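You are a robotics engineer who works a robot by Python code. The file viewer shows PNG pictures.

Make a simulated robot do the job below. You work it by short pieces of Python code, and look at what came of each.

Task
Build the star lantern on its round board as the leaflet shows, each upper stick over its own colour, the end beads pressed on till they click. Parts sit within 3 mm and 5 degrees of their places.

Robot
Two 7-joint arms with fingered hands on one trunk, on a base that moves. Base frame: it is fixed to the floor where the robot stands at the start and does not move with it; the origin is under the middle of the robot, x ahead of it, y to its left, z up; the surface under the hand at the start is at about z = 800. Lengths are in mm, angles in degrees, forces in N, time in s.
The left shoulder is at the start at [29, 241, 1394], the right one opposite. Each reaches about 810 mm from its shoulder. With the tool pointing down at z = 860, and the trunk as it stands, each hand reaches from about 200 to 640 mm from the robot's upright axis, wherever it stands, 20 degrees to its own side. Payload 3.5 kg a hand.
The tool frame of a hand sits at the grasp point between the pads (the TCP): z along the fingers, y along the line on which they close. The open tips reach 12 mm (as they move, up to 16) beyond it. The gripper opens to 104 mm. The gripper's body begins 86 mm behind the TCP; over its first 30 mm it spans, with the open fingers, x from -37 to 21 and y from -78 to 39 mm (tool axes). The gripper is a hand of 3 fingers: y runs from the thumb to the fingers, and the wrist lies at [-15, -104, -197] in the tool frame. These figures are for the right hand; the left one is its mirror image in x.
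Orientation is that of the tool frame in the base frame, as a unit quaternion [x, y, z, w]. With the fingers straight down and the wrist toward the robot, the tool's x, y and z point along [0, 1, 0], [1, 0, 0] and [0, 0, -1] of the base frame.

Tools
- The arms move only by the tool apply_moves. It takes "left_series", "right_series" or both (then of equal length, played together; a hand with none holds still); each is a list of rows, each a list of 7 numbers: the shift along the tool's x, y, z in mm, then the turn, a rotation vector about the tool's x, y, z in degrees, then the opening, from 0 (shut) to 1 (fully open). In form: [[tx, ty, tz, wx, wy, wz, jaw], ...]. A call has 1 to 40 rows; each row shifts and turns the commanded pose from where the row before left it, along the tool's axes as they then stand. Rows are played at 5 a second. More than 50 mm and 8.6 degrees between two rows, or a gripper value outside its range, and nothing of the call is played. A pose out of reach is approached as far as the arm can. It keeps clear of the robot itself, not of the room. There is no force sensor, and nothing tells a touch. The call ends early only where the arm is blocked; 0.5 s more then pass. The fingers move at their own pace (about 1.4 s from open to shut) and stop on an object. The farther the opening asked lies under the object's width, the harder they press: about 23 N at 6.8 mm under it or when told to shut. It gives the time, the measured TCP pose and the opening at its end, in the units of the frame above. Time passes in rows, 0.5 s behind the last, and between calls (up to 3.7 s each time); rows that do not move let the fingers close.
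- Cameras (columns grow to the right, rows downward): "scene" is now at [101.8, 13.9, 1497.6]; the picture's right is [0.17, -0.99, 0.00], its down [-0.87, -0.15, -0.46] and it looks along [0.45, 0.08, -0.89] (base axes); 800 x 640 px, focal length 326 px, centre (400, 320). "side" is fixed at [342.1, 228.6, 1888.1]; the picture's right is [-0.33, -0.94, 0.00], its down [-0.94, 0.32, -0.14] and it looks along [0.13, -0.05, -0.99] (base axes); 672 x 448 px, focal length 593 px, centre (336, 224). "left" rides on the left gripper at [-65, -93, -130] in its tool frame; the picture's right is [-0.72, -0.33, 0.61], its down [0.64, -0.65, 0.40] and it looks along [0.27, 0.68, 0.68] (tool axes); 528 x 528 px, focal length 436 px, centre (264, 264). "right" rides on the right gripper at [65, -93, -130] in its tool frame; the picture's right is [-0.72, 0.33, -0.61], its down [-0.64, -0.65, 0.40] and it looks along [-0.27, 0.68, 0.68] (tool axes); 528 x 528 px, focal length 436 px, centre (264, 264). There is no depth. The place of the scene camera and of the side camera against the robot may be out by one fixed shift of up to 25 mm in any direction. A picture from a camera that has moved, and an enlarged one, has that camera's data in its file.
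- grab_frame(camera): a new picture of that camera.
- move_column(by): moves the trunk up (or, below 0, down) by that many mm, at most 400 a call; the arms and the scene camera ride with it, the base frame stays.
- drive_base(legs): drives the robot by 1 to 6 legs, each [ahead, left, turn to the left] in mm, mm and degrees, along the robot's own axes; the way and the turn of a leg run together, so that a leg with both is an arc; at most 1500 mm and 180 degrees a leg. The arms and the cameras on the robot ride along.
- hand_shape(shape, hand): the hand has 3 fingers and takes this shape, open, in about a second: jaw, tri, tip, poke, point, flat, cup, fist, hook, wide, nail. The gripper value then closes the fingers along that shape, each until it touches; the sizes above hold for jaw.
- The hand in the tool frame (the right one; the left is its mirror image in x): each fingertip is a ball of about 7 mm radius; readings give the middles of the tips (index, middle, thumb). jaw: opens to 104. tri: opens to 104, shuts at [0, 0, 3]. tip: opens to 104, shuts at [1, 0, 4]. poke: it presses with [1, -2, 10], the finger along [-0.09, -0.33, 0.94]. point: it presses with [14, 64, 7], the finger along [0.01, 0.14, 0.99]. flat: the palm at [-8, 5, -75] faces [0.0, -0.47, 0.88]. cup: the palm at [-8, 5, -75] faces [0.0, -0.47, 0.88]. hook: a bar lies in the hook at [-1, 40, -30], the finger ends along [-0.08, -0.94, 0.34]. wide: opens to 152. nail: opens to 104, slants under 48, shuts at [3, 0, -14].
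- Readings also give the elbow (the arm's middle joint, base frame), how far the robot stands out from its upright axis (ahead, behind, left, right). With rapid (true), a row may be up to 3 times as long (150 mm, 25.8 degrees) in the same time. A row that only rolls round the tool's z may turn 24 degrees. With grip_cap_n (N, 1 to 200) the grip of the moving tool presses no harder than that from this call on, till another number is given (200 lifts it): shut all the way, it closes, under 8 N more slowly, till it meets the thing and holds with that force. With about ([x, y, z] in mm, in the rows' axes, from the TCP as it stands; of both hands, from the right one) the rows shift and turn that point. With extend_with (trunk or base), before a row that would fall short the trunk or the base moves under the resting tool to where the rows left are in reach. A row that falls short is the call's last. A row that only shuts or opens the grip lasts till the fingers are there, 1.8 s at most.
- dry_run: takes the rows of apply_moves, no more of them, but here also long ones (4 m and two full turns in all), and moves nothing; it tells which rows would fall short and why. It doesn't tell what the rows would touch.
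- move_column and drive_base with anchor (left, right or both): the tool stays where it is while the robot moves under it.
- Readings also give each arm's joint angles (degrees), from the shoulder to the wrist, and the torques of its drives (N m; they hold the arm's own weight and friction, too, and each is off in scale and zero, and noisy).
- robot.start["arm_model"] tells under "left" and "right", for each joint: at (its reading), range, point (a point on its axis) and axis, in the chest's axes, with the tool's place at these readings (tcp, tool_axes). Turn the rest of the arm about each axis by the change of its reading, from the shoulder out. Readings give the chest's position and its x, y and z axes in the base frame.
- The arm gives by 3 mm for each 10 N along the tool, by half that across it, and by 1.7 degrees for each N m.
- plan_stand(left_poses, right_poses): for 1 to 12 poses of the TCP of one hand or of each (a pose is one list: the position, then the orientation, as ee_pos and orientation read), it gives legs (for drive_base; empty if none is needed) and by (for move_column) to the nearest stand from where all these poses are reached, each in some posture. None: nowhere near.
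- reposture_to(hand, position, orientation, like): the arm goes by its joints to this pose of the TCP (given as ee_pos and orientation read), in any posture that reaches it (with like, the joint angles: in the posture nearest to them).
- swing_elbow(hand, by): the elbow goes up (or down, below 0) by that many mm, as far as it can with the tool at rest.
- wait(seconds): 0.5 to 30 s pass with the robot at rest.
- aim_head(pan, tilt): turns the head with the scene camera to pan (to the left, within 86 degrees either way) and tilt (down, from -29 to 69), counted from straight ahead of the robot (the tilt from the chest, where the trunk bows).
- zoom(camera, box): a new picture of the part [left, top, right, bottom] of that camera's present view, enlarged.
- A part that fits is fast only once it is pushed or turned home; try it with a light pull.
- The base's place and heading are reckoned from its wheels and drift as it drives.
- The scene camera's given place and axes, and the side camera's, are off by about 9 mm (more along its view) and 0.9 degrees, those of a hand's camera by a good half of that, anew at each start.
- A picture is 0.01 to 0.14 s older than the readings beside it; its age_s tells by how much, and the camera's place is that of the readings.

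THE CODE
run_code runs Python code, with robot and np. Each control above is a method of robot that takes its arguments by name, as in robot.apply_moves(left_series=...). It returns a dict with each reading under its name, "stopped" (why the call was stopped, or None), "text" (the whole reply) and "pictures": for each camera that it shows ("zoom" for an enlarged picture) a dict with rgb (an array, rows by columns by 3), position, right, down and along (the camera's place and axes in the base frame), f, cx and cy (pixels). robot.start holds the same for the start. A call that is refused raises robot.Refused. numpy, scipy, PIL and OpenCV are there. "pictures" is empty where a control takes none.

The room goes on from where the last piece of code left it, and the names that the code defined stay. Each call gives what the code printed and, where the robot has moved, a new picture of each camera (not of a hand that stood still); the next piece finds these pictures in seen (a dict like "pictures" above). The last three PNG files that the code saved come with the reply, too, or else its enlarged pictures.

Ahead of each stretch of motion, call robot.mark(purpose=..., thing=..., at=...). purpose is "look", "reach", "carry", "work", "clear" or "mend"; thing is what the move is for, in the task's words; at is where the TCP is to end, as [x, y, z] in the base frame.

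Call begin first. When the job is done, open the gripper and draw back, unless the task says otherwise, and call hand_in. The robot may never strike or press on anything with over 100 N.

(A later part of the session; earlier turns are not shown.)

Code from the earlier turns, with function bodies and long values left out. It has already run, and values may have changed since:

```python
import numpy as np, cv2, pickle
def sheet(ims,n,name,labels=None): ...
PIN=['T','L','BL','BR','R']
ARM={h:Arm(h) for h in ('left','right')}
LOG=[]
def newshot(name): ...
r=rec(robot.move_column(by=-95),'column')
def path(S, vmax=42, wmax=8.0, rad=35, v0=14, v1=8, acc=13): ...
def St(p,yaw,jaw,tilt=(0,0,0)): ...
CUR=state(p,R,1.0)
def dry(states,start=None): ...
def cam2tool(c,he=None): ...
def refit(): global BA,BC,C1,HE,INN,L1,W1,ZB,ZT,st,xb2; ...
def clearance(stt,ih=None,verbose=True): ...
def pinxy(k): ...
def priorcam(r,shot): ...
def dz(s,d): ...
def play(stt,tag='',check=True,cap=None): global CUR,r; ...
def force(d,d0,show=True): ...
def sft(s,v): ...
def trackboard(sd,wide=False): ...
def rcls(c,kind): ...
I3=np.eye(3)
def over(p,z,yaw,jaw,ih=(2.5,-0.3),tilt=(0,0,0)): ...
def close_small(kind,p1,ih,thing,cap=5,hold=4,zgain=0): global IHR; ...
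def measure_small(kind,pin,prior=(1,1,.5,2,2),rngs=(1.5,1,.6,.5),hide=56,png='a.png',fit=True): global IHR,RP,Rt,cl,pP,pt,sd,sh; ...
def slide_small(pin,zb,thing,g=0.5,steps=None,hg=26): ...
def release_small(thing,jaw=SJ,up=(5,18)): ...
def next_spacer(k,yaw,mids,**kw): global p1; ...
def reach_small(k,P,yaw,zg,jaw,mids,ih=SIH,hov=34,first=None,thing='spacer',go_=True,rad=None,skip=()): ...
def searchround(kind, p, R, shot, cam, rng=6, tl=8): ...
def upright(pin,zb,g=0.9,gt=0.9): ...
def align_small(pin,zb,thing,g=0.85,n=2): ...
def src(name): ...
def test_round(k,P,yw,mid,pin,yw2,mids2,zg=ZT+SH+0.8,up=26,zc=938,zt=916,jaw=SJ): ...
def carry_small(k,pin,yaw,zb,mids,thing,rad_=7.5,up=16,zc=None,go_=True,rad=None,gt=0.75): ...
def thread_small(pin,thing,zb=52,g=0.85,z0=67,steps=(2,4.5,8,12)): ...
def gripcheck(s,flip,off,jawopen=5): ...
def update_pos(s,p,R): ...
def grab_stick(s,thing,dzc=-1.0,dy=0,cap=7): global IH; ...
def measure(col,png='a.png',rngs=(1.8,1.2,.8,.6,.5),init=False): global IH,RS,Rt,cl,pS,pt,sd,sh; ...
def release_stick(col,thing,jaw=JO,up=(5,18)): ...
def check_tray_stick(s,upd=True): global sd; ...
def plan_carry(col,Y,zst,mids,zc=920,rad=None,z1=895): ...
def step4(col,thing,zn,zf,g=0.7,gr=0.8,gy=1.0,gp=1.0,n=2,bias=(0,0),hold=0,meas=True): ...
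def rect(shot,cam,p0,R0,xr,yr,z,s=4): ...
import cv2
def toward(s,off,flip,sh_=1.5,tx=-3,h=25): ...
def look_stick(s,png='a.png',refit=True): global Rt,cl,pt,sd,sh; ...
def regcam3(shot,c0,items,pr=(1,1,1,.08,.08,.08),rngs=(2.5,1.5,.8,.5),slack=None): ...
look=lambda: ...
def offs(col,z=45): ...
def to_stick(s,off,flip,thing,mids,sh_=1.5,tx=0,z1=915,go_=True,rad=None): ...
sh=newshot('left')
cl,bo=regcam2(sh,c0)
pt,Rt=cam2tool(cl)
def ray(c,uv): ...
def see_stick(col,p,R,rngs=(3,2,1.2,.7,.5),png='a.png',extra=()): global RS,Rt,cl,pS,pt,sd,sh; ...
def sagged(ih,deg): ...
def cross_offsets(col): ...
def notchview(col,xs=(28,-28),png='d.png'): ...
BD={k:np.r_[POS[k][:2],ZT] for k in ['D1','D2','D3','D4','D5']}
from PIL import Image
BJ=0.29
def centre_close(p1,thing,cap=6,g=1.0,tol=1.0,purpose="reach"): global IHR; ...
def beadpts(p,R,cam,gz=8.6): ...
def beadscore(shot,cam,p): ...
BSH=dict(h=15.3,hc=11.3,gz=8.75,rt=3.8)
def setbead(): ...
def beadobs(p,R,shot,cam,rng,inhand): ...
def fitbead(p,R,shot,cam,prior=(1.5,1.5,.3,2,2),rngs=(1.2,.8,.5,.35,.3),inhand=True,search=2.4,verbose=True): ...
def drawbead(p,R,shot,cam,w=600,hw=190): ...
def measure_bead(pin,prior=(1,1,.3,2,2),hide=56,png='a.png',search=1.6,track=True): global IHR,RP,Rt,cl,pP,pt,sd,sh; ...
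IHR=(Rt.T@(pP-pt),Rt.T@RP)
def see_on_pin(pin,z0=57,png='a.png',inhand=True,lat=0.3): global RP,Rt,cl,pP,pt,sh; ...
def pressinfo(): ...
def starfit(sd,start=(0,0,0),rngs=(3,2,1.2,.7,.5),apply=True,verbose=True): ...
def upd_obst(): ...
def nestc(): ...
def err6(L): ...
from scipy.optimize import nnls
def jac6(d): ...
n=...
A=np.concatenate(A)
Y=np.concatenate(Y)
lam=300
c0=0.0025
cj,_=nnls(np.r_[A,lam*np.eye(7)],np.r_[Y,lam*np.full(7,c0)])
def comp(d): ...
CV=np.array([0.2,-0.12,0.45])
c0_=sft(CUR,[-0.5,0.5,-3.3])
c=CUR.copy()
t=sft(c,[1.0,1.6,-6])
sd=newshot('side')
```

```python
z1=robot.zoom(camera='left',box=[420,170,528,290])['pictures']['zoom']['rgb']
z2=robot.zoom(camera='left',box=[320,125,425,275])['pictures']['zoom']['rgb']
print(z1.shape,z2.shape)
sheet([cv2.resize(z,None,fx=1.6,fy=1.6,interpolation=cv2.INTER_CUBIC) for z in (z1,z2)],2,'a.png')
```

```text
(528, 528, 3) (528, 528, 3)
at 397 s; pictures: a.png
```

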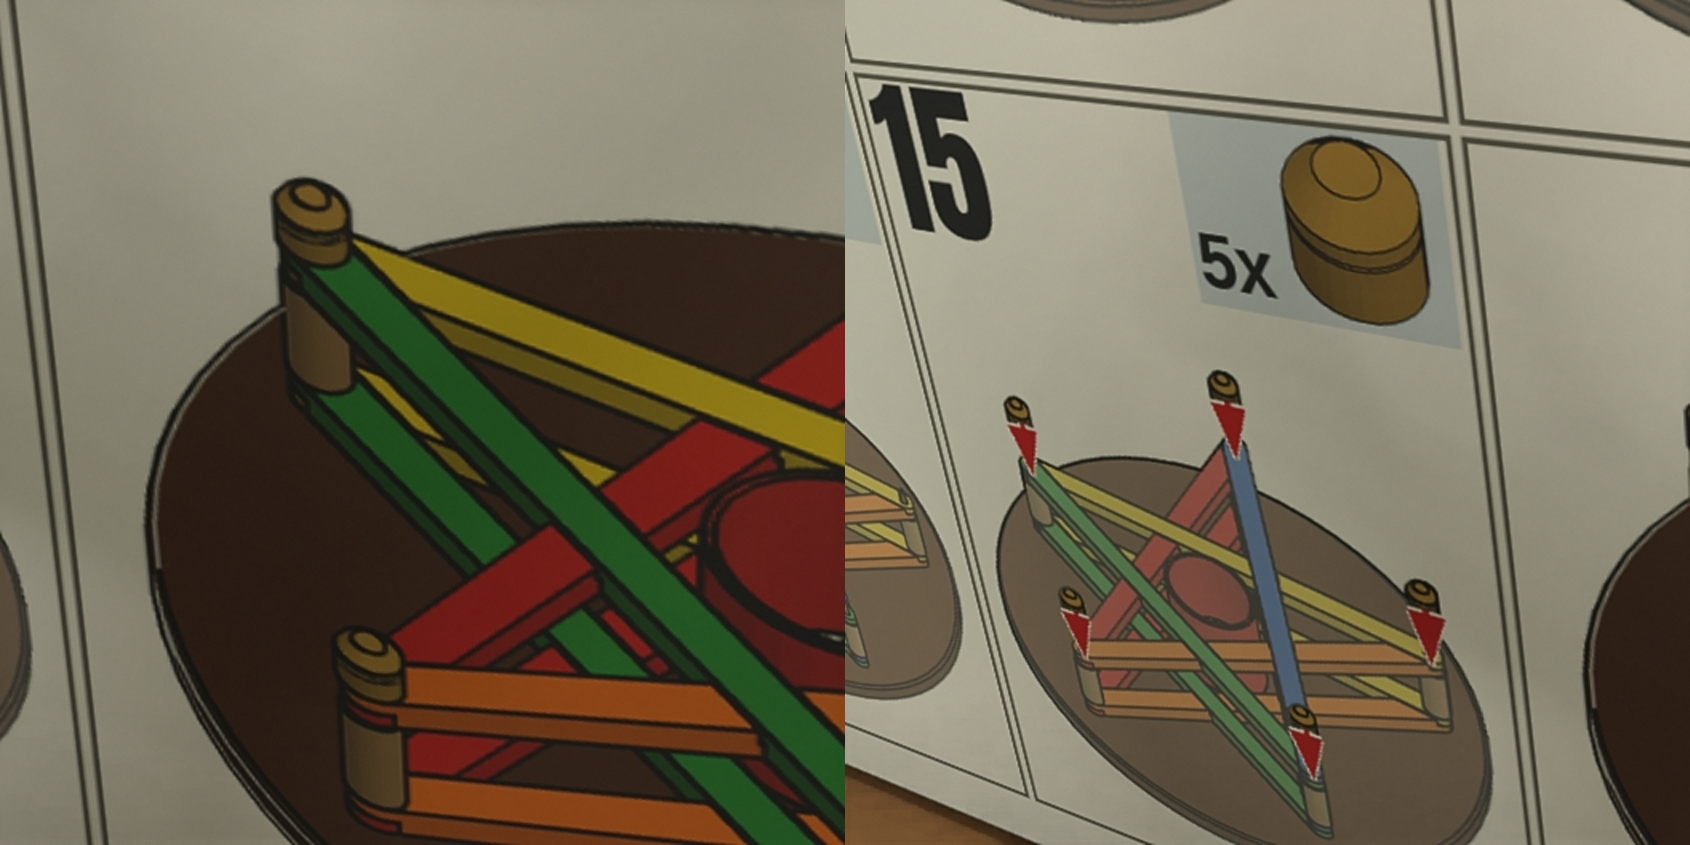

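```python
z1=robot.zoom(camera='left',box=[420,205,508,293])['pictures']['zoom']['rgb']
z2=robot.zoom(camera='left',box=[420,170,508,258])['pictures']['zoom']['rgb']
a=z1[250:460,150:360] ; 
Image.fromarray(np.hstack([cv2.resize(z1,(800,800),interpolation=cv2.INTER_CUBIC),cv2.resize(z2,(800,800),interpolation=cv2.INTER_CUBIC)])).save('a.png')
g=lambda z:(255*(z/255.)**0.7).astype(np.uint8)
Image.fromarray(np.hstack([cv2.resize(g(z1[290:500,190:400]),(840,840),interpolation=cv2.INTER_CUBIC),cv2.resize(g(z2[130:350,150:370]),(840,840),interpolation=cv2.INTER_CUBIC)])).save('b.png')
```

```text
at 397 s; pictures: a.png, b.png
```

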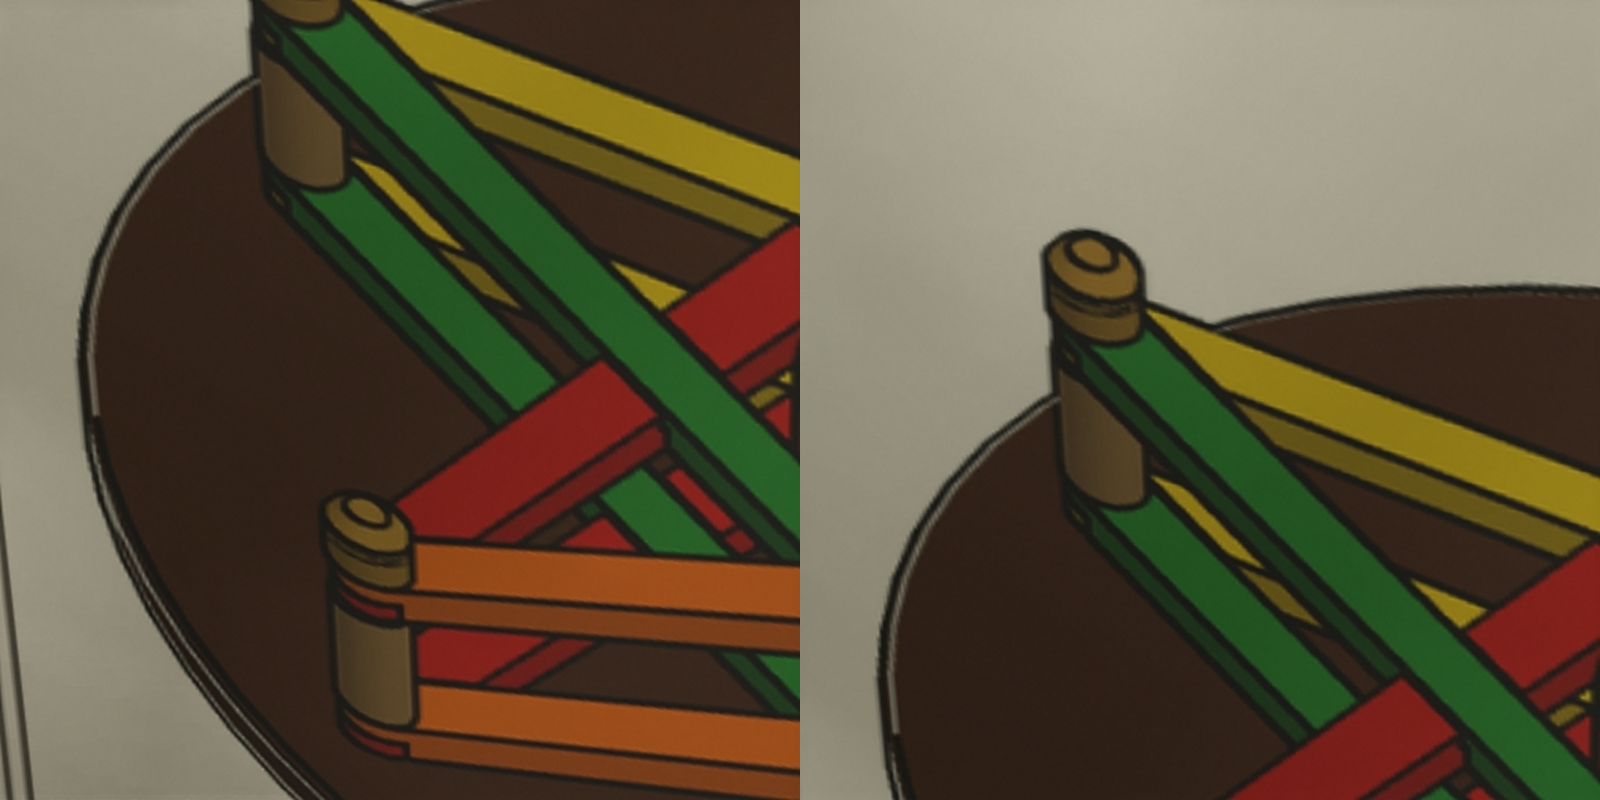

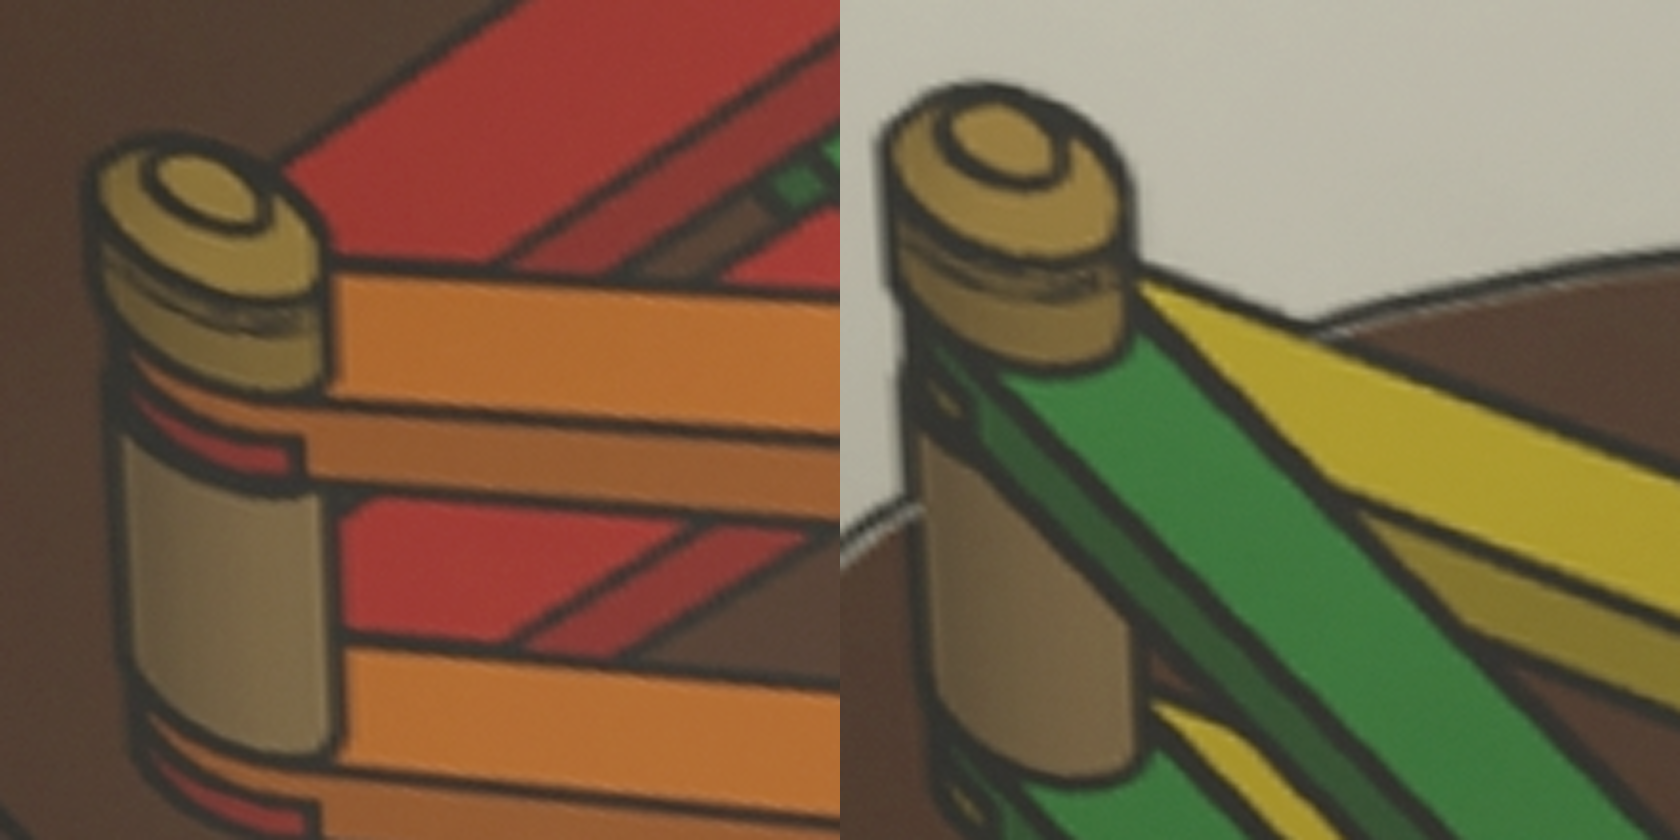

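```python
c=CUR.copy(); t=sft(c,[-0.2,1.3,-7.5]); robot.mark(purpose="work",thing='end bead 1',at=list(dz(c0_,-2)[:3]))
play([c+(t-c)*.5,t],'press',check=False); pressinfo()
sd=newshot('side'); trackboard(sd); see_on_pin('T',z0=56,inhand=False); print(pt-CUR[:3])
```

```text
press (2) t 397.4 stop None w 0.0 J [-29, 46, 43, 84, 21, -68, 66] elb [320, 357, 1121] chz 1299.8 
   tips [[-6.3, 1.6, 3.5], [11.0, 2.0, 1.3], [1.2, -5.6, 2.8]] tq [-4.02, -1.41, -3.9, -3.2, 1.85, -1.74]
   cmd [676.37 395.1  879.77  47.     0.15  -0.16  -0.     0.  ] err [ 2.93 -2.1  17.53] [-1.18 -0.91  0.18]
Traceback (most recent call last):
  File "code322", line 2, in <module>
    play([c+(t-c)*.5,t],'press',check=False); pressinfo()
    ~~~~^^^^^^^^^^^^^^^^^^^^^^^^^^^^^^^^^^^^
  File "code49", line 16, in play
    if r['stopped'] or np.linalg.norm(p-CUR[:3])>15: raise RuntimeError('stopped')
                                                     ^^^^^^^^^^^^^^^^^^^^^^^^^^^^^
RuntimeError: stopped
at 397 s; pictures: scene, side
```

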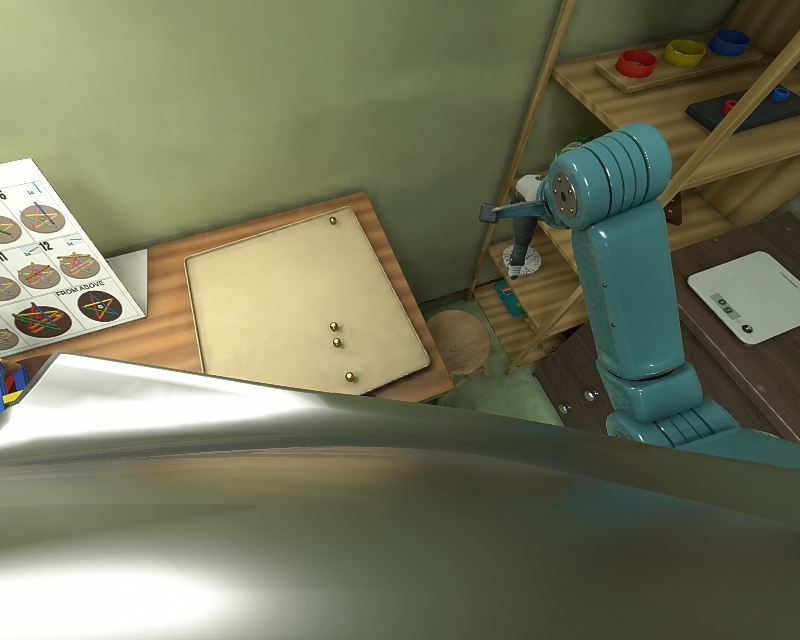

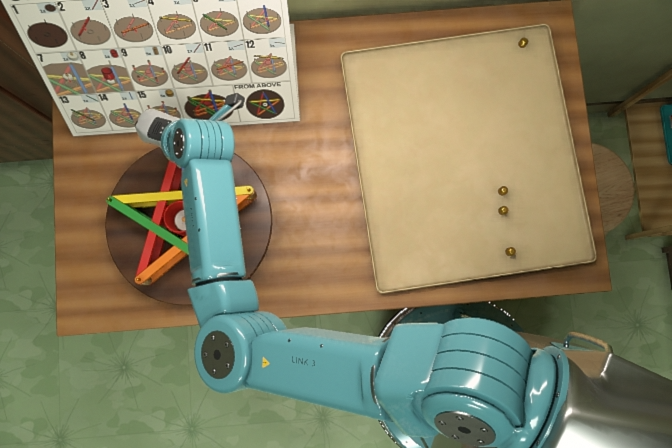

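```python
pressinfo()
sd=newshot('side'); trackboard(sd); see_on_pin('T',z0=56,inhand=False); print(pt-CUR[:3])
exec(src('play').replace('>15','>26'))
```

```text
F [ 2.8  0.6 25. ] tool z 81.35 w 0.0 [[-6.3, 1.6, 3.5], [11.0, 2.0, 1.3], [1.2, -5.6, 2.8]]
board still 36 36 [0.02 0.02]
reg2 [ 0.78  0.38  0.98 -0.01 -0.04 -0.04] [(13, 1.07), (49, 0.4), (52, 0.41), (10, 0.56), (61, 0.47), (92, 0.16), (97, 0.42), (67, 0.2), (63, 0.48)] sd [0.26 0.28 0.26]
bead fit [(22, 0.06), (12, 0.01)] mad 0.13 x [ 0.09 -0.01 -0.27  1.58  0.26] sd [0.09 0.29 0.41 0.58 0.72]
bead bottom off [0.05 0.24] z 56.73 | z if centred 57.05 side off [ 0. -0.] axis [ 0.26 -1.58] in tool [ 3.39  1.2  24.08] tool z 80.85
[ 3.62 -1.73 15.94]
at 397 s; pictures: a.png
```

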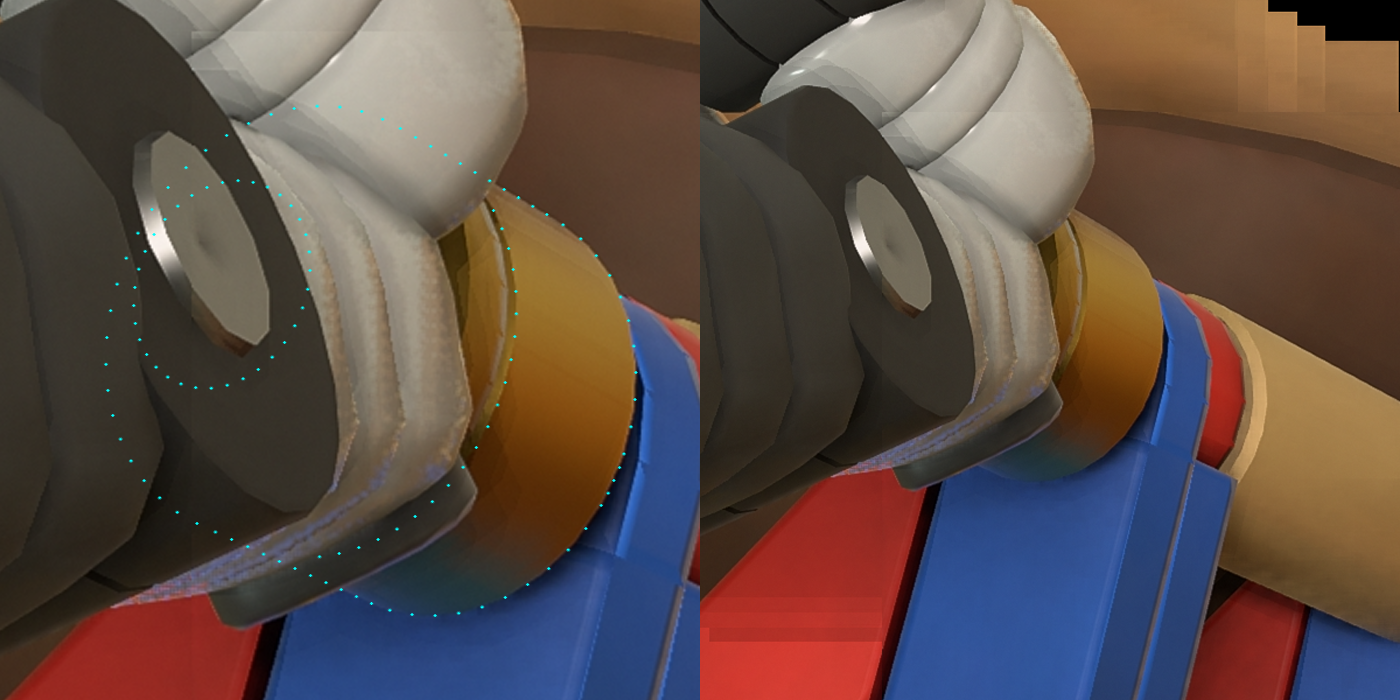

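```python
c=CUR.copy(); u=dz(c0_,0.5); rows=[c+(u-c)*.45,c+(u-c)*.85,u]
o=u.copy(); o[7]=0.23; t=o.copy(); t[:3]=679.3,392.7,888.7; m=(o+t)/2
robot.mark(purpose="work",thing='end bead 1',at=list(t[:3])); play(rows+[o,m,t],'to pull',check=False)
K0=len(LOG)-1; sd=newshot('side'); trackboard(sd); see_on_pin('T',z0=56,inhand=False); Z0=pt[2]-r['left_ee_pos'][2]; print(pt-CUR[:3])
```

```text
to pull (6) t 399.7 stop None w 24.4 J [-28, 45, 42, 83, 21, -68, 66] elb [318, 358, 1120] chz 1299.2 
   tips [[-6.5, 19.1, 3.8], [11.5, 18.8, 4.4], [-0.2, -20.1, 3.4]] tq [-0.46, 7.71, 5.56, 3.05, -0.58, 0.36]
   cmd [679.3  392.7  888.7   47.     0.15  -0.16  -0.     0.23] err [-1.6  0.5 -0.3] [ 0.2  -0.23 -0.18]
board still 35 35 [0.02 0.02]
reg2 [ 0.6   0.01  1.17  0.01 -0.04 -0.06] [(10, 1.63), (46, 0.29), (16, 0.54), (6, 0.52), (64, 0.5), (62, 0.22), (77, 0.45), (56, 0.13), (47, 0.43)] sd [0.26 0.28 0.27]
bead fit [(70, 0.18), (8, 0.06), (20, -0.33)] mad 0.33 x [ 0.15  0.54 -0.57 -3.58  0.97] sd [0.04 0.18 0.22 0.37 0.38]
bead bottom off [-0.   -0.02] z 56.45 | z if centred 56.42 side off [-0.  0.] axis [0.97 3.57] in tool [ 2.41  2.18 15.27] tool z 71.74
[-0.13  0.5  -2.1 ]
at 400 s; pictures: scene, left, side, a.png
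```

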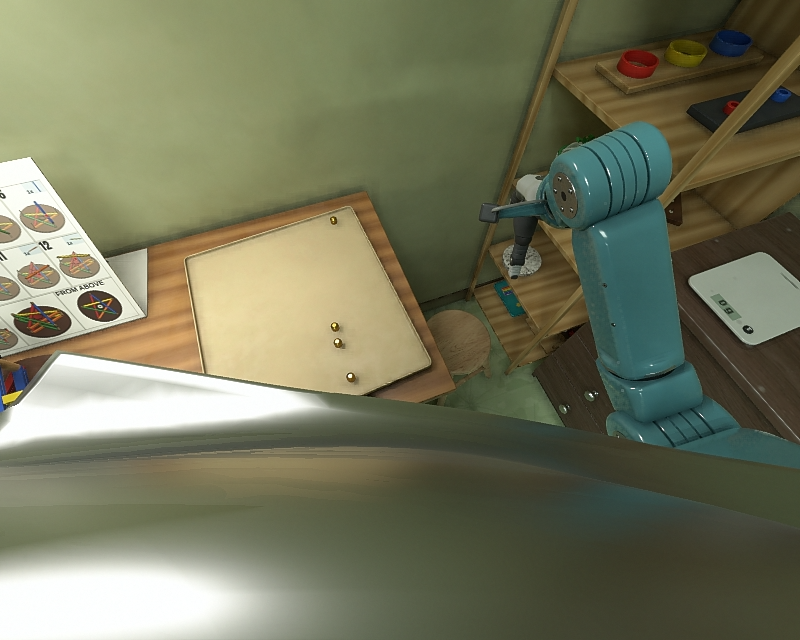

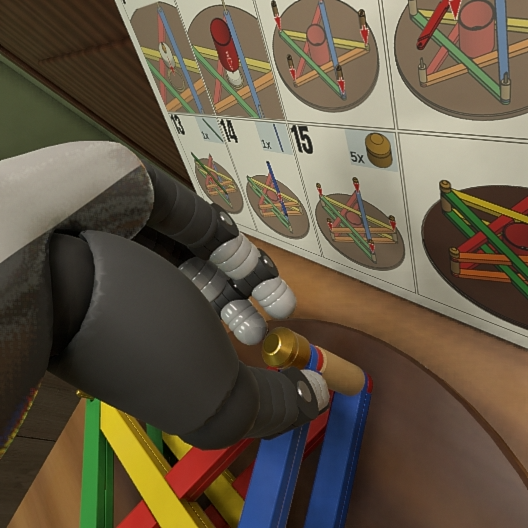

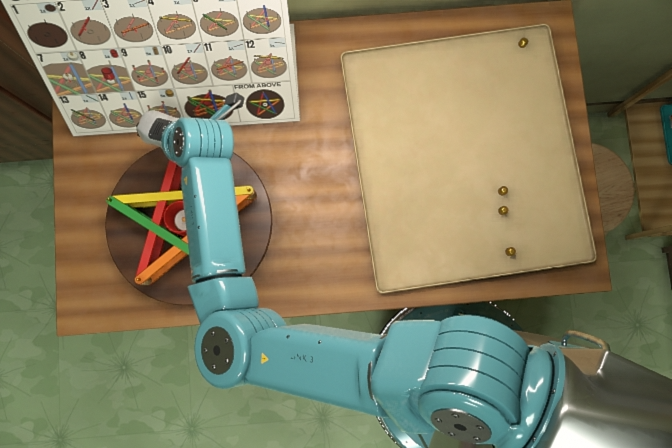

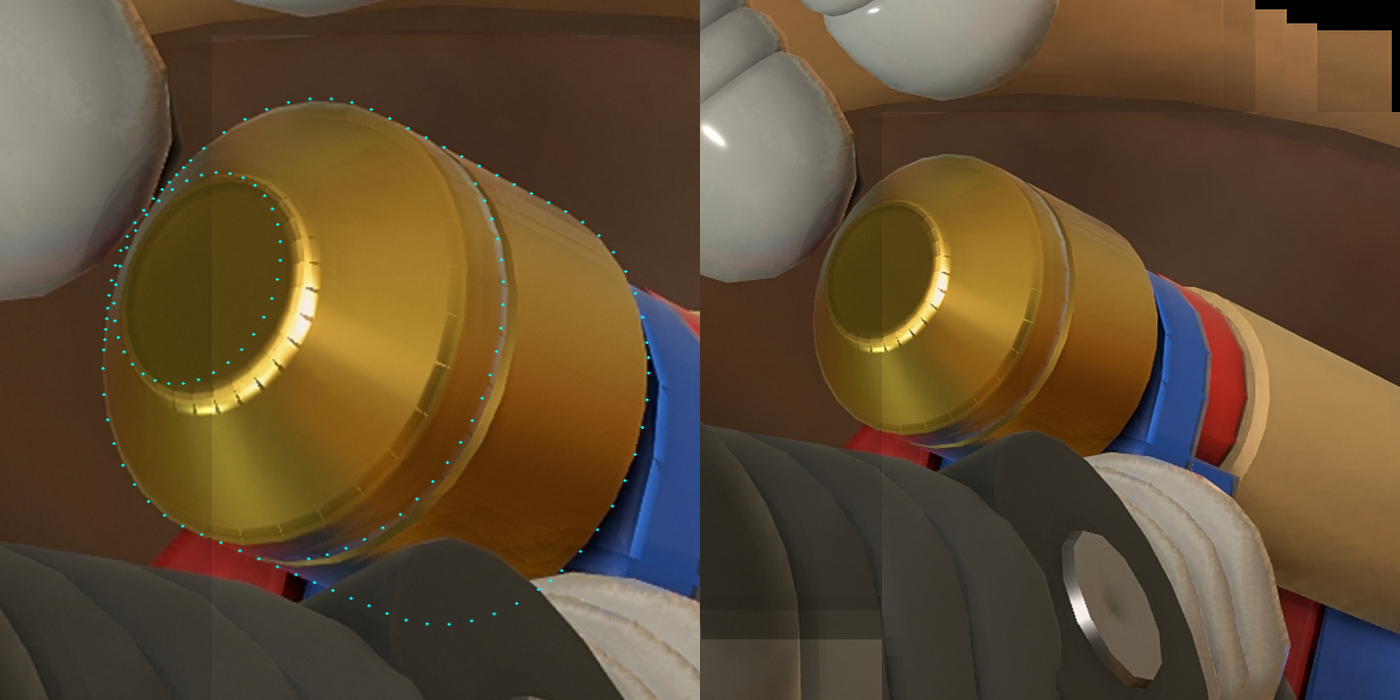

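```python
B_=dict(BSH); best=[]
for h,hc,gz in [(15,11,8.4),(15,11.3,8.6),(15.3,11.3,8.4),(15.3,11.5,8.6),(15,11,8.1),(15,11.2,9.0)]:
    BSH.update(h=h,hc=hc,gz=gz); setbead(); print(h,hc,gz,end=' ')
    p,R=fitbead(np.r_[pinxy('T'),ZB+57],I3,sh,cl,prior=(.1,.1,3,3,3),search=0,inhand=False,rngs=(.5,.35,.3,.3))
BSH.update(h=15,hc=11,gz=8.4); setbead(); p,R=fitbead(np.r_[pinxy('T'),ZB+57],I3,sh,cl,prior=(.1,.1,3,.1,.1),search=0,inhand=False,rngs=(.5,.35,.3,.3))
Image.fromarray(drawbead(p,R,sh,cl,1000)).save('a.png')
```

```text
15 11 8.4 bead fit [(65, -0.02), (7, 0.55), (18, -0.18)] mad 0.55 x [ 0.04 -0.    0.36 -5.28  1.92] sd [0.03 0.09 0.12 0.47 0.44]
15 11.3 8.6 bead fit [(60, -0.25), (8, -0.72), (16, -0.42)] mad 0.49 x [ 0.05 -0.05  0.22 -0.26  0.37] sd [0.03 0.09 0.12 0.58 0.42]
15.3 11.3 8.4 bead fit [(70, 0.01), (9, 0.49), (19, -0.83)] mad 0.55 x [ 0.05 -0.02  0.49 -3.51  1.12] sd [0.03 0.09 0.11 0.47 0.41]
15.3 11.5 8.6 bead fit [(60, -0.05), (6, 0.13), (16, -0.32)] mad 0.29 x [ 0.06 -0.02  0.1  -1.03  0.64] sd [0.03 0.09 0.12 0.54 0.41]
15 11 8.1 bead fit [(51, -0.31), (9, -0.35), (14, -0.88)] mad 0.55 x [-0.02 -0.02  0.12 -0.89 -0.17] sd [0.04 0.09 0.13 0.49 0.46]
15 11.2 9.0 bead fit [(59, -0.12), (9, -1.0), (19, -0.3)] mad 0.55 x [ 0.03 -0.01  0.4  -1.34  0.09] sd [0.03 0.09 0.12 0.38 0.4 ]
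bead fit [(58, -0.53), (8, -0.6), (12, -0.34)] mad 0.68 x [ 0.02 -0.03  0.21 -0.02 -0.  ] sd [0.03 0.09 0.13 0.1  0.1 ]
at 400 s; pictures: a.png
```

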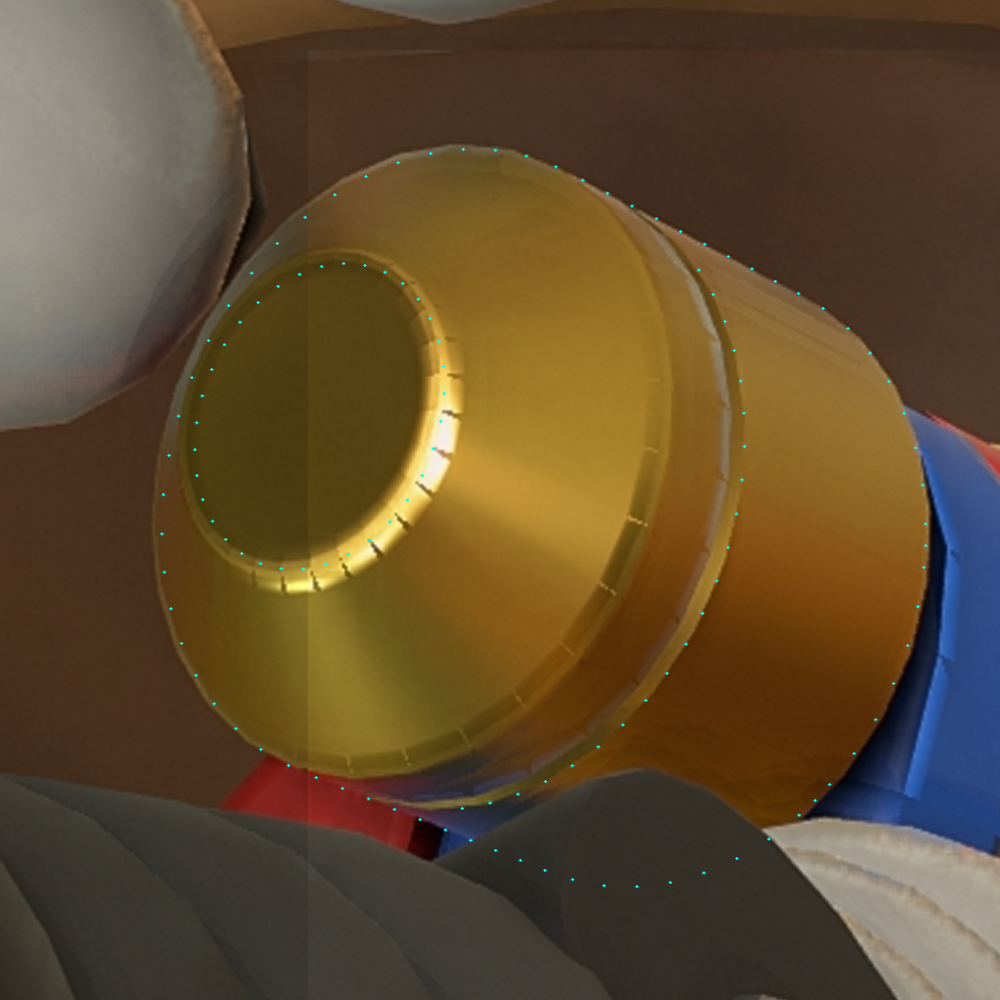

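```python
BSH.update(h=15.4,hc=11.7,gz=8.7); setbead()
d=Rt.T@(np.r_[pinxy('T'),ZB+57]-pt); t=sft(CUR,Rt@((d-[1.5,1.2,12.3])*[.8,.8,1])); c=t.copy(); c[7]=0
robot.mark(purpose="work",thing='end bead 1',at=list(t[:3])); play([t,c,c,c],'pinch',check=False,cap=2.3); pressinfo(); K1=len(LOG)-1
play([dz(c,2),dz(c,4),dz(c,5.5)],'light pull',check=False); pressinfo(); force(LOG[-1],LOG[K1])
sd=newshot('side'); trackboard(sd); see_on_pin('T',z0=57,inhand=True)
```

```text
pinch (4) t 401.1 stop None w 9.8 J [-28, 45, 42, 82, 21, -68, 65] elb [318, 356, 1119] chz 1299.2 
   tips [[-6.2, 13.3, 4.5], [10.8, 11.1, 3.3], [0.2, -11.7, 3.8]] tq [0.01, 8.37, 5.34, 2.65, -0.62, 0.48]
   cmd [679.3  393.76 886.28  47.     0.15  -0.16  -0.     0.  ] err [-0.7   0.84 -1.68] [ 0.2  -0.23 -0.18]
F [-0.9 -0.4  0.6] tool z 67.94 w 9.8 [[-6.2, 13.3, 4.5], [10.8, 11.1, 3.3], [0.2, -11.7, 3.8]]
light pull (3) t 402.0 stop None w 9.9 J [-28, 45, 42, 83, 21, -68, 65] elb [322, 358, 1121] chz 1299.2 
   tips [[-5.5, 14.8, 4.1], [11.0, 12.2, 3.8], [0.2, -11.7, 3.8]] tq [-0.06, 9.26, 6.27, 3.59, -0.7, 0.87]
   cmd [679.3  393.76 891.78  47.     0.15  -0.16  -0.     0.  ] err [-0.8  -0.46 -2.08] [ 0.2  -0.23 -0.18]
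F [-1.5  0.1 -1.7] tool z 73.04 w 9.9 [[-5.5, 14.8, 4.1], [11.0, 12.2, 3.8], [0.2, -11.7, 3.8]]
force on hand [-0.64  0.55 -2.25] sd [0.87 0.58 1.17] res [-0.74 -0.32  0.27  0.21  0.02  0.09 -0.03]
board still 35 35 [0.02 0.02]
reg2 [-0.25  0.34  1.57 -0.01 -0.08 -0.03] [(13, 1.56), (52, 0.32), (28, 0.48), (6, 0.46), (64, 0.48), (71, 0.26), (87, 0.42), (57, 0.14), (57, 0.39)] sd [0.26 0.28 0.26]
bead fit [(36, -0.13), (9, -0.45), (9, -0.13)] mad 0.58 x [-0.04  0.06 -0.46 -1.68 -0.12] sd [0.07 0.27 0.33 0.68 0.53]
bead bottom off [-0.02 -0.2 ] z 56.54 | z if centred 56.28 side off [ 0.01 -0.  ] axis [-0.12  1.68] in tool [ 1.19  1.42 15.95] tool z 72.51
at 402 s; pictures: scene, left, side, a.png
```

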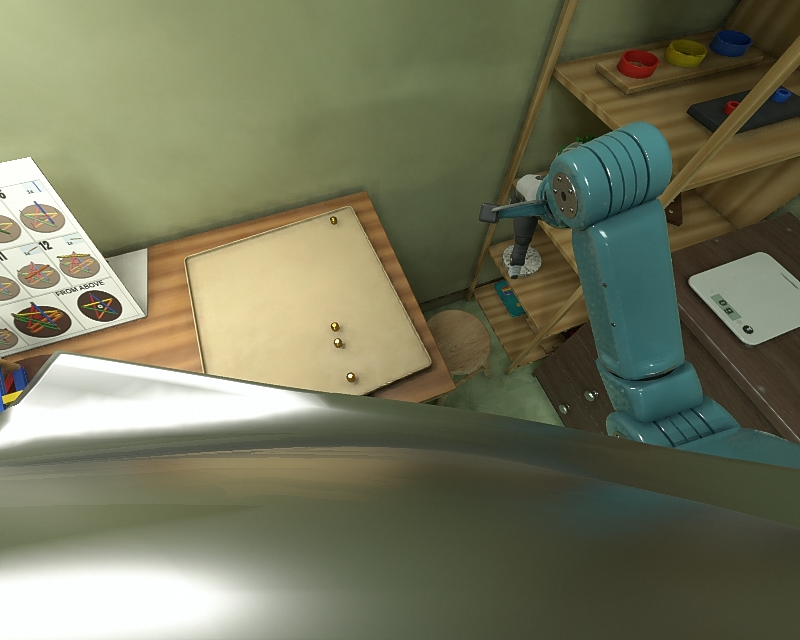

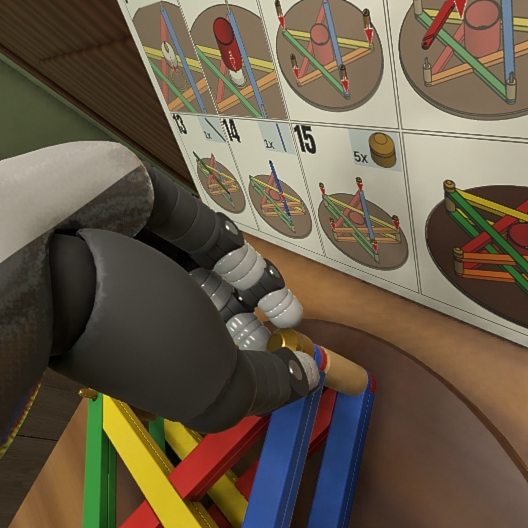

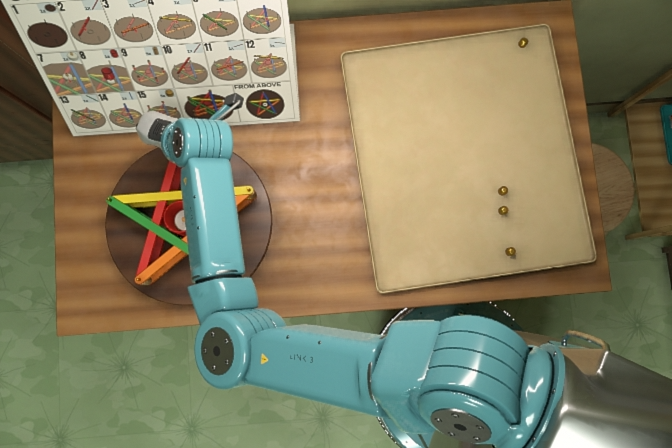

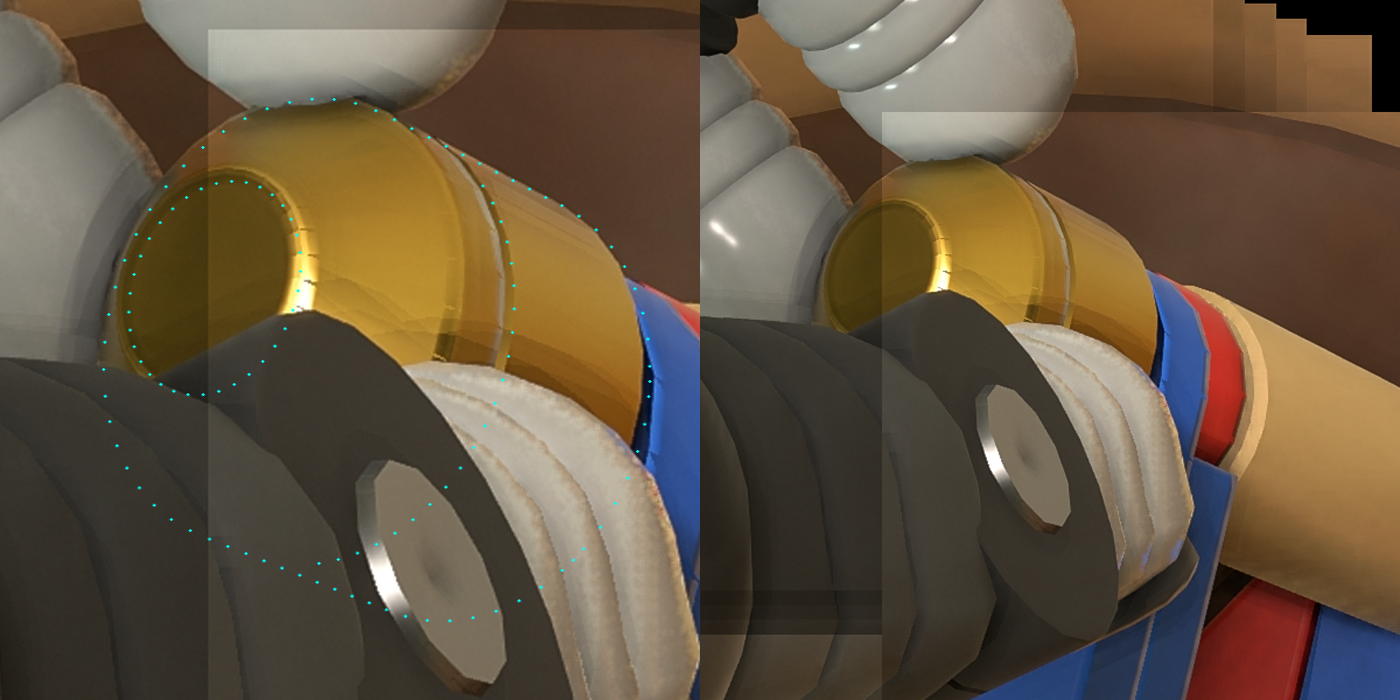

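```python
BEADED=['T']; upd_obst()
A=[];Y=[];n=0
pairs=[(i-1,i) for i in range(1,len(LOG))]+[(203,204),(203,205),(203,206),(204,206),(207,206),(207,205)]
for i,j in pairs:
    a,b=LOG[i],LOG[j]
    if 'cmd' not in a or 'cmd' not in b or np.linalg.norm(a['cmd'][:3]-b['cmd'][:3])>30 or abs(a['cmd'][3]-b['cmd'][3])>5: continue
    F=force(b,a,show=False)
    if np.linalg.norm(F)<4: continue
    J=jac6(b); tau=J[:,:3]@F; w=np.array([1,1,1,250,250,250]); de=err6(b)-err6(a)
    A.append((J*[1000,1000,1000,1,1,1]).T*tau*w[:,None]); Y.append(de*w); n+=1
A=np.concatenate(A);Y=np.concatenate(Y); lam=200
cj,_=nnls(np.r_[A,lam*np.eye(7)],np.r_[Y,lam*np.full(7,c0 if np.isscalar(c0) else 0.0025)]); print(n,(cj*1000).round(2),'rms',np.std(Y).round(2),np.std(A@cj-Y).round(2)); print(comp(LOG[-1]).round(2))
print([(i,LOG[i]['tag']) for i in range(202,len(LOG))])
def leave_and_reach(k,yaw,mids,thing,zg=18,go_=True,up=24,rad=None,hov=34):
    o=CUR.copy(); o[7]=0.22; tg=over(BD[k],ZT+zg,yaw,BJ,(1.5,1.1)); ab=dz(tg,hov); f=dz(o,up)
    S=[o,f]+[St([x,y,z],yw,BJ) for x,y,z,yw in mids]+[ab,tg]
    stt=np.r_[[dz(o,1.0)],path(S,rad=rad or [14]+[100]*len(mids)+[14],v0=12,v1=5,acc=12)]
    here=min(PIN,key=lambda q:np.linalg.norm(pinxy(q)-CUR[:2])); b=clearance(stt,verbose=False); b={kk:round(v) for kk,v in b.items() if v<30 and kk not in(k,here)}; tx=dry(stt); print(b,len(stt),tx.strip())
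    if go_:
        assert 'every row' in tx and min(list(b.values())+[9])>3
        robot.mark(purpose="reach",thing=thing,at=list(tg[:3])); play(stt,'to'+k,cap=6)
    return stt
stt=leave_and_reach('D5',-30,[],'end bead 2',zg=18.5,go_=False); print(np.round(stt[:,:4]))
```

```text
34 [0.   0.63 2.42 3.3  1.82 0.   0.71] rms 3.49 1.7
[[ 0.24 -0.09  0.33]
 [-0.09  0.49 -0.06]
 [ 0.33 -0.06  0.46]]
[(202, 'over the bead (5)'), (203, 'nest (4)'), (204, 'press (4)'), (205, 'press (2)'), (206, 'press (2)'), (207, 'to pull (6)'), (208, 'pinch (4)'), (209, 'light pull (3)')]
{'leaflet': 18} 22 every row is in reach
[[ 679.  394.  893.   47.]
 [ 679.  394.  903.   47.]
 [ 679.  378.  914.   45.]
 [ 678.  344.  911.   41.]
 [ 678.  305.  908.   37.]
 [ 677.  265.  904.   32.]
 [ 676.  226.  901.   27.]
 [ 676.  186.  897.   23.]
 [ 675.  146.  894.   18.]
 [ 674.  107.  890.   14.]
 [ 673.   67.  886.    9.]
 [ 673.   28.  883.    4.]
 [ 672.  -12.  879.   -0.]
 [ 671.  -52.  876.   -5.]
 [ 671.  -91.  872.   -9.]
 [ 670. -131.  869.  -14.]
 [ 669. -170.  865.  -19.]
 [ 668. -210.  862.  -23.]
 [ 668. -249.  858.  -28.]
 [ 667. -268.  843.  -30.]
 [ 667. -268.  827.  -30.]
 [ 667. -268.  822.  -30.]]
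at 402 s; pictures: scene, side
```

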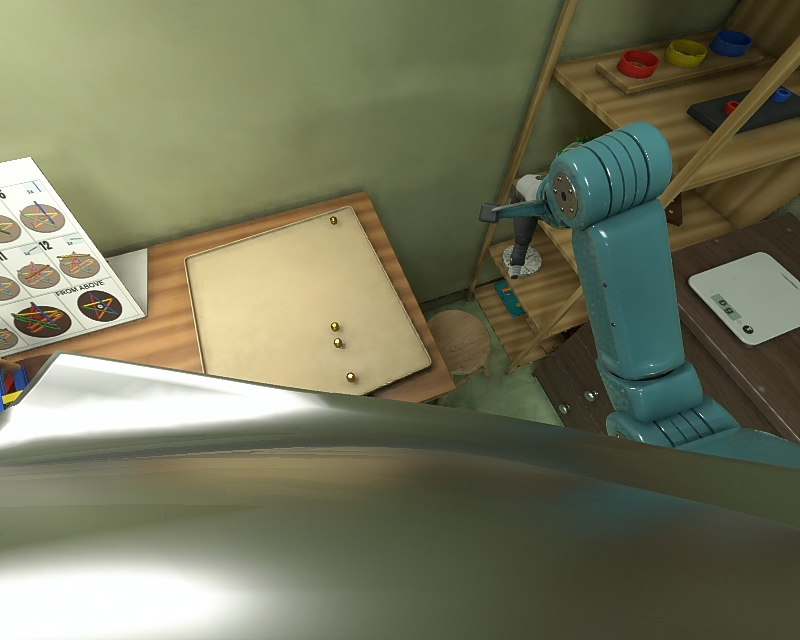

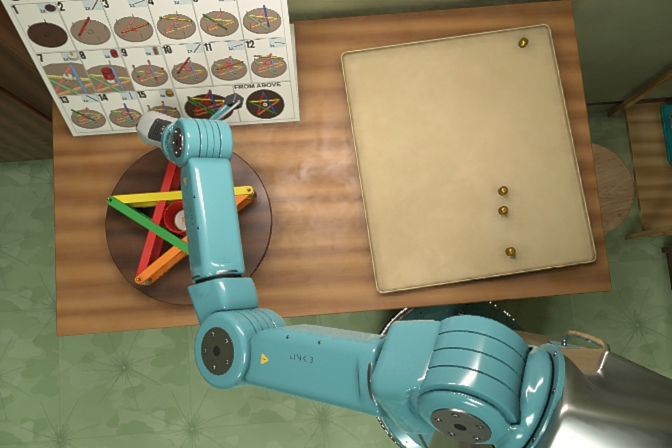

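```python
stt=leave_and_reach('D5',-30,[],'end bead 2',zg=18.5,up=28)
def see_bead(p,inhand=False,prior=(5,5,.02,.02,.02),search=3.0):
    global sh,cl,pt,Rt
    sh=newshot('left'); cl=priorcam(r,sh); pt,Rt=cam2tool(cl)
    p1,R1=fitbead(p,I3,sh,cl,prior=prior,inhand=inhand,search=search); Image.fromarray(drawbead(p1,R1,sh,cl,600)).save('a.png')
    print('moved',(p1-p).round(2),'in tool',(Rt.T@(p1-pt)).round(2),'axis',np.degrees(R1[:2,2]).round(1),r['left_fingertips']); return p1,R1
p1,R1=see_bead(BD['D5'])
sd=newshot('side'); trackboard(sd)
```

```text
{'leaflet': 20} 22 every row is in reach
toD5 (22) t 407.7 stop None w 29.1 J [49, 11, -30, 38, 9, -45, 34] elb [418, 3, 1108] chz 1299.7 
   tips [[-6.2, 22.1, 3.8], [11.6, 21.8, 4.4], [-0.2, -22.9, 3.1]] tq [11.71, 0.77, 1.46, 3.89, -0.28, 0.92]
   cmd [ 667.41 -267.63  822.45  -30.      0.      0.      0.      0.29] err [ 1.99 -0.27  1.55] [-0.1  -0.06 -0.26]
bead fit [(60, 0.33), (17, -0.45), (21, -0.21)] mad 0.36 x [-0.22 -0.21 -0.    0.    0.  ] sd [0.03 0.02 0.02 0.02 0.02]
moved [-0.22 -0.21 -0.  ] in tool [ 0.36 -1.26 19.57] axis [ 0. -0.] [[-6.2, 22.1, 3.8], [11.6, 21.8, 4.4], [-0.2, -22.9, 3.1]]
board still 40 40 [0.01 0.  ]
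at 408 s; pictures: scene, left, side, a.png
```

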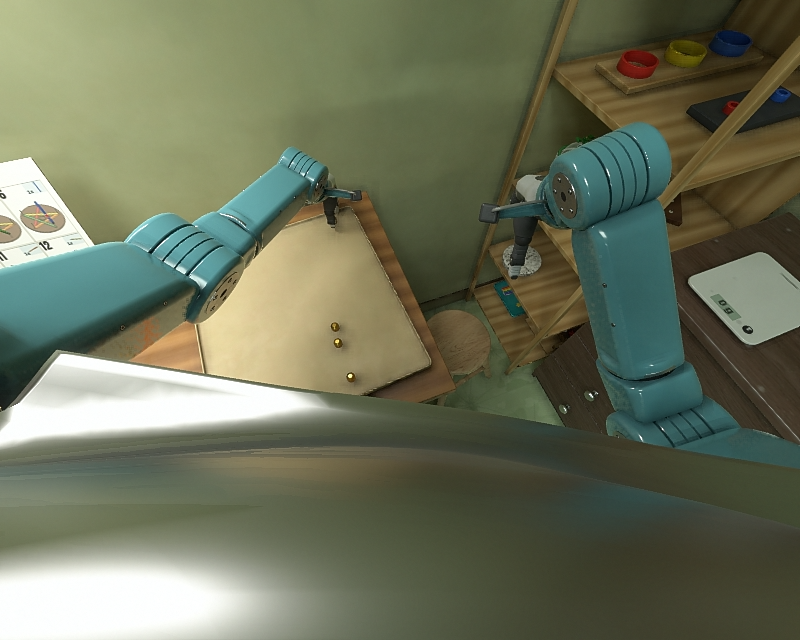

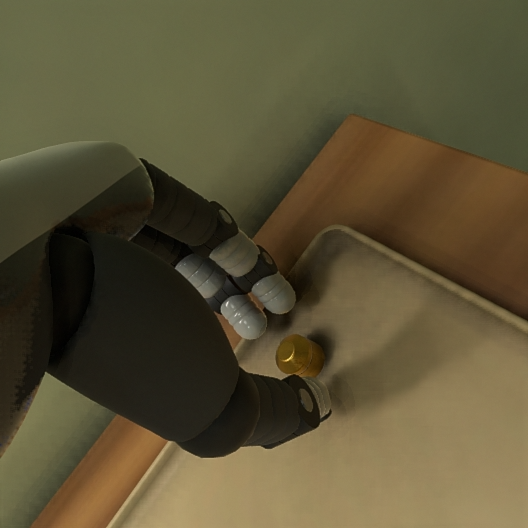

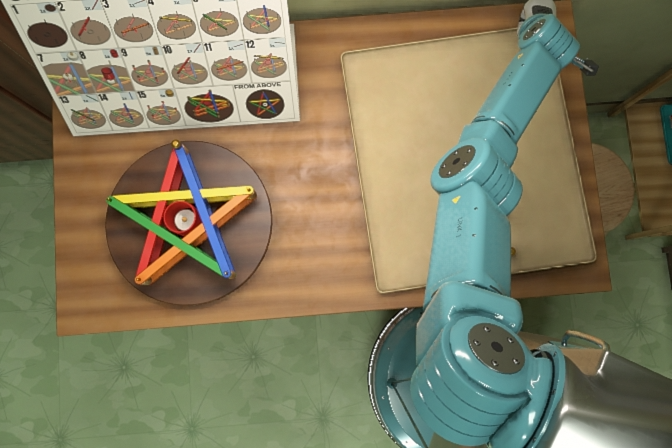

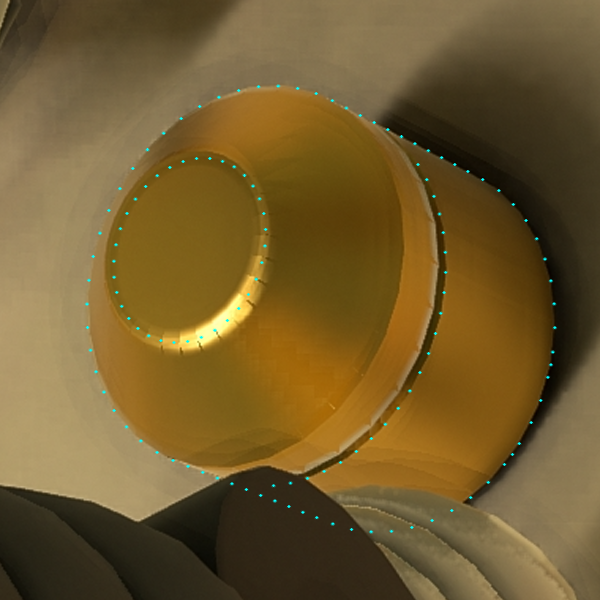

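```python
BIH=np.array([1.5,1.1,12.9])
def grasp_bead(p1,thing,cap=7,g=0.9,tolx=1.2,move=True):
    global IHR
    d=Rt.T@(p1-pt); e=d-BIH
    if move and (abs(e[0])>0.9 or abs(e[1])>1.8 or e[2]>0.8):
        tg=sft(CUR,Rt@(e*[g,g,1])); tg[7]=0.24; robot.mark(purpose="reach",thing=thing,at=list(tg[:3])); m=CUR+(tg-CUR)*0.65
        play(([m] if np.linalg.norm(e)>3.5 else [])+[tg],'down',check=False)
        p1,_=see_bead(p1,search=2.0,inhand=True); d=Rt.T@(p1-pt); e=d-BIH; force(LOG[-1],LOG[-2])
        if abs(e[0])>tolx or abs(e[1])>2.4 or e[2]>1.0: print('NOT CLOSED'); return p1
    c=CUR.copy(); c[7]=0; robot.mark(purpose="reach",thing=thing,at=list(c[:3])); play([c]*3,'close',check=False,cap=cap)
    p2,R2=see_bead(p1,inhand=True,prior=(3,3,.1,1,1),search=3.6); IHR=(Rt.T@(p2-pt),Rt.T@R2); print('nest',nestc().round(1))
    return p2
p1=grasp_bead(p1,'end bead 2')
```

```text
down (2) t 408.5 stop None w 23.9 J [49, 10, -31, 36, 8, -43, 35] elb [415, 0, 1106] chz 1299.7 
   tips [[-5.7, 15.3, 2.5], [11.8, 16.9, 2.5], [-1.2, -14.9, 1.5]] tq [9.79, 0.92, 1.39, 2.94, -0.13, 0.47]
   cmd [ 665.06 -267.47  815.78  -30.      0.      0.      0.      0.24] err [ 1.74 -1.53  2.32] [-0.36 -0.07 -0.41]
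bead fit [(41, 0.04), (8, -0.48), (10, -0.02)] mad 0.21 x [ 1.01  0.58 -0.    0.   -0.  ] sd [0.04 0.03 0.02 0.02 0.02]
moved [ 1.01  0.58 -0.  ] in tool [ 2.82  0.84 13.33] axis [-0. -0.] [[-5.7, 15.3, 2.5], [11.8, 16.9, 2.5], [-1.2, -14.9, 1.5]]
force on hand [ 0.91 -0.71  2.24] sd [1.   0.83 1.37] res [-0.03  0.27  0.22 -0.    0.03 -0.04  0.07]
NOT CLOSED
at 408 s; pictures: scene, left, side, a.png
```

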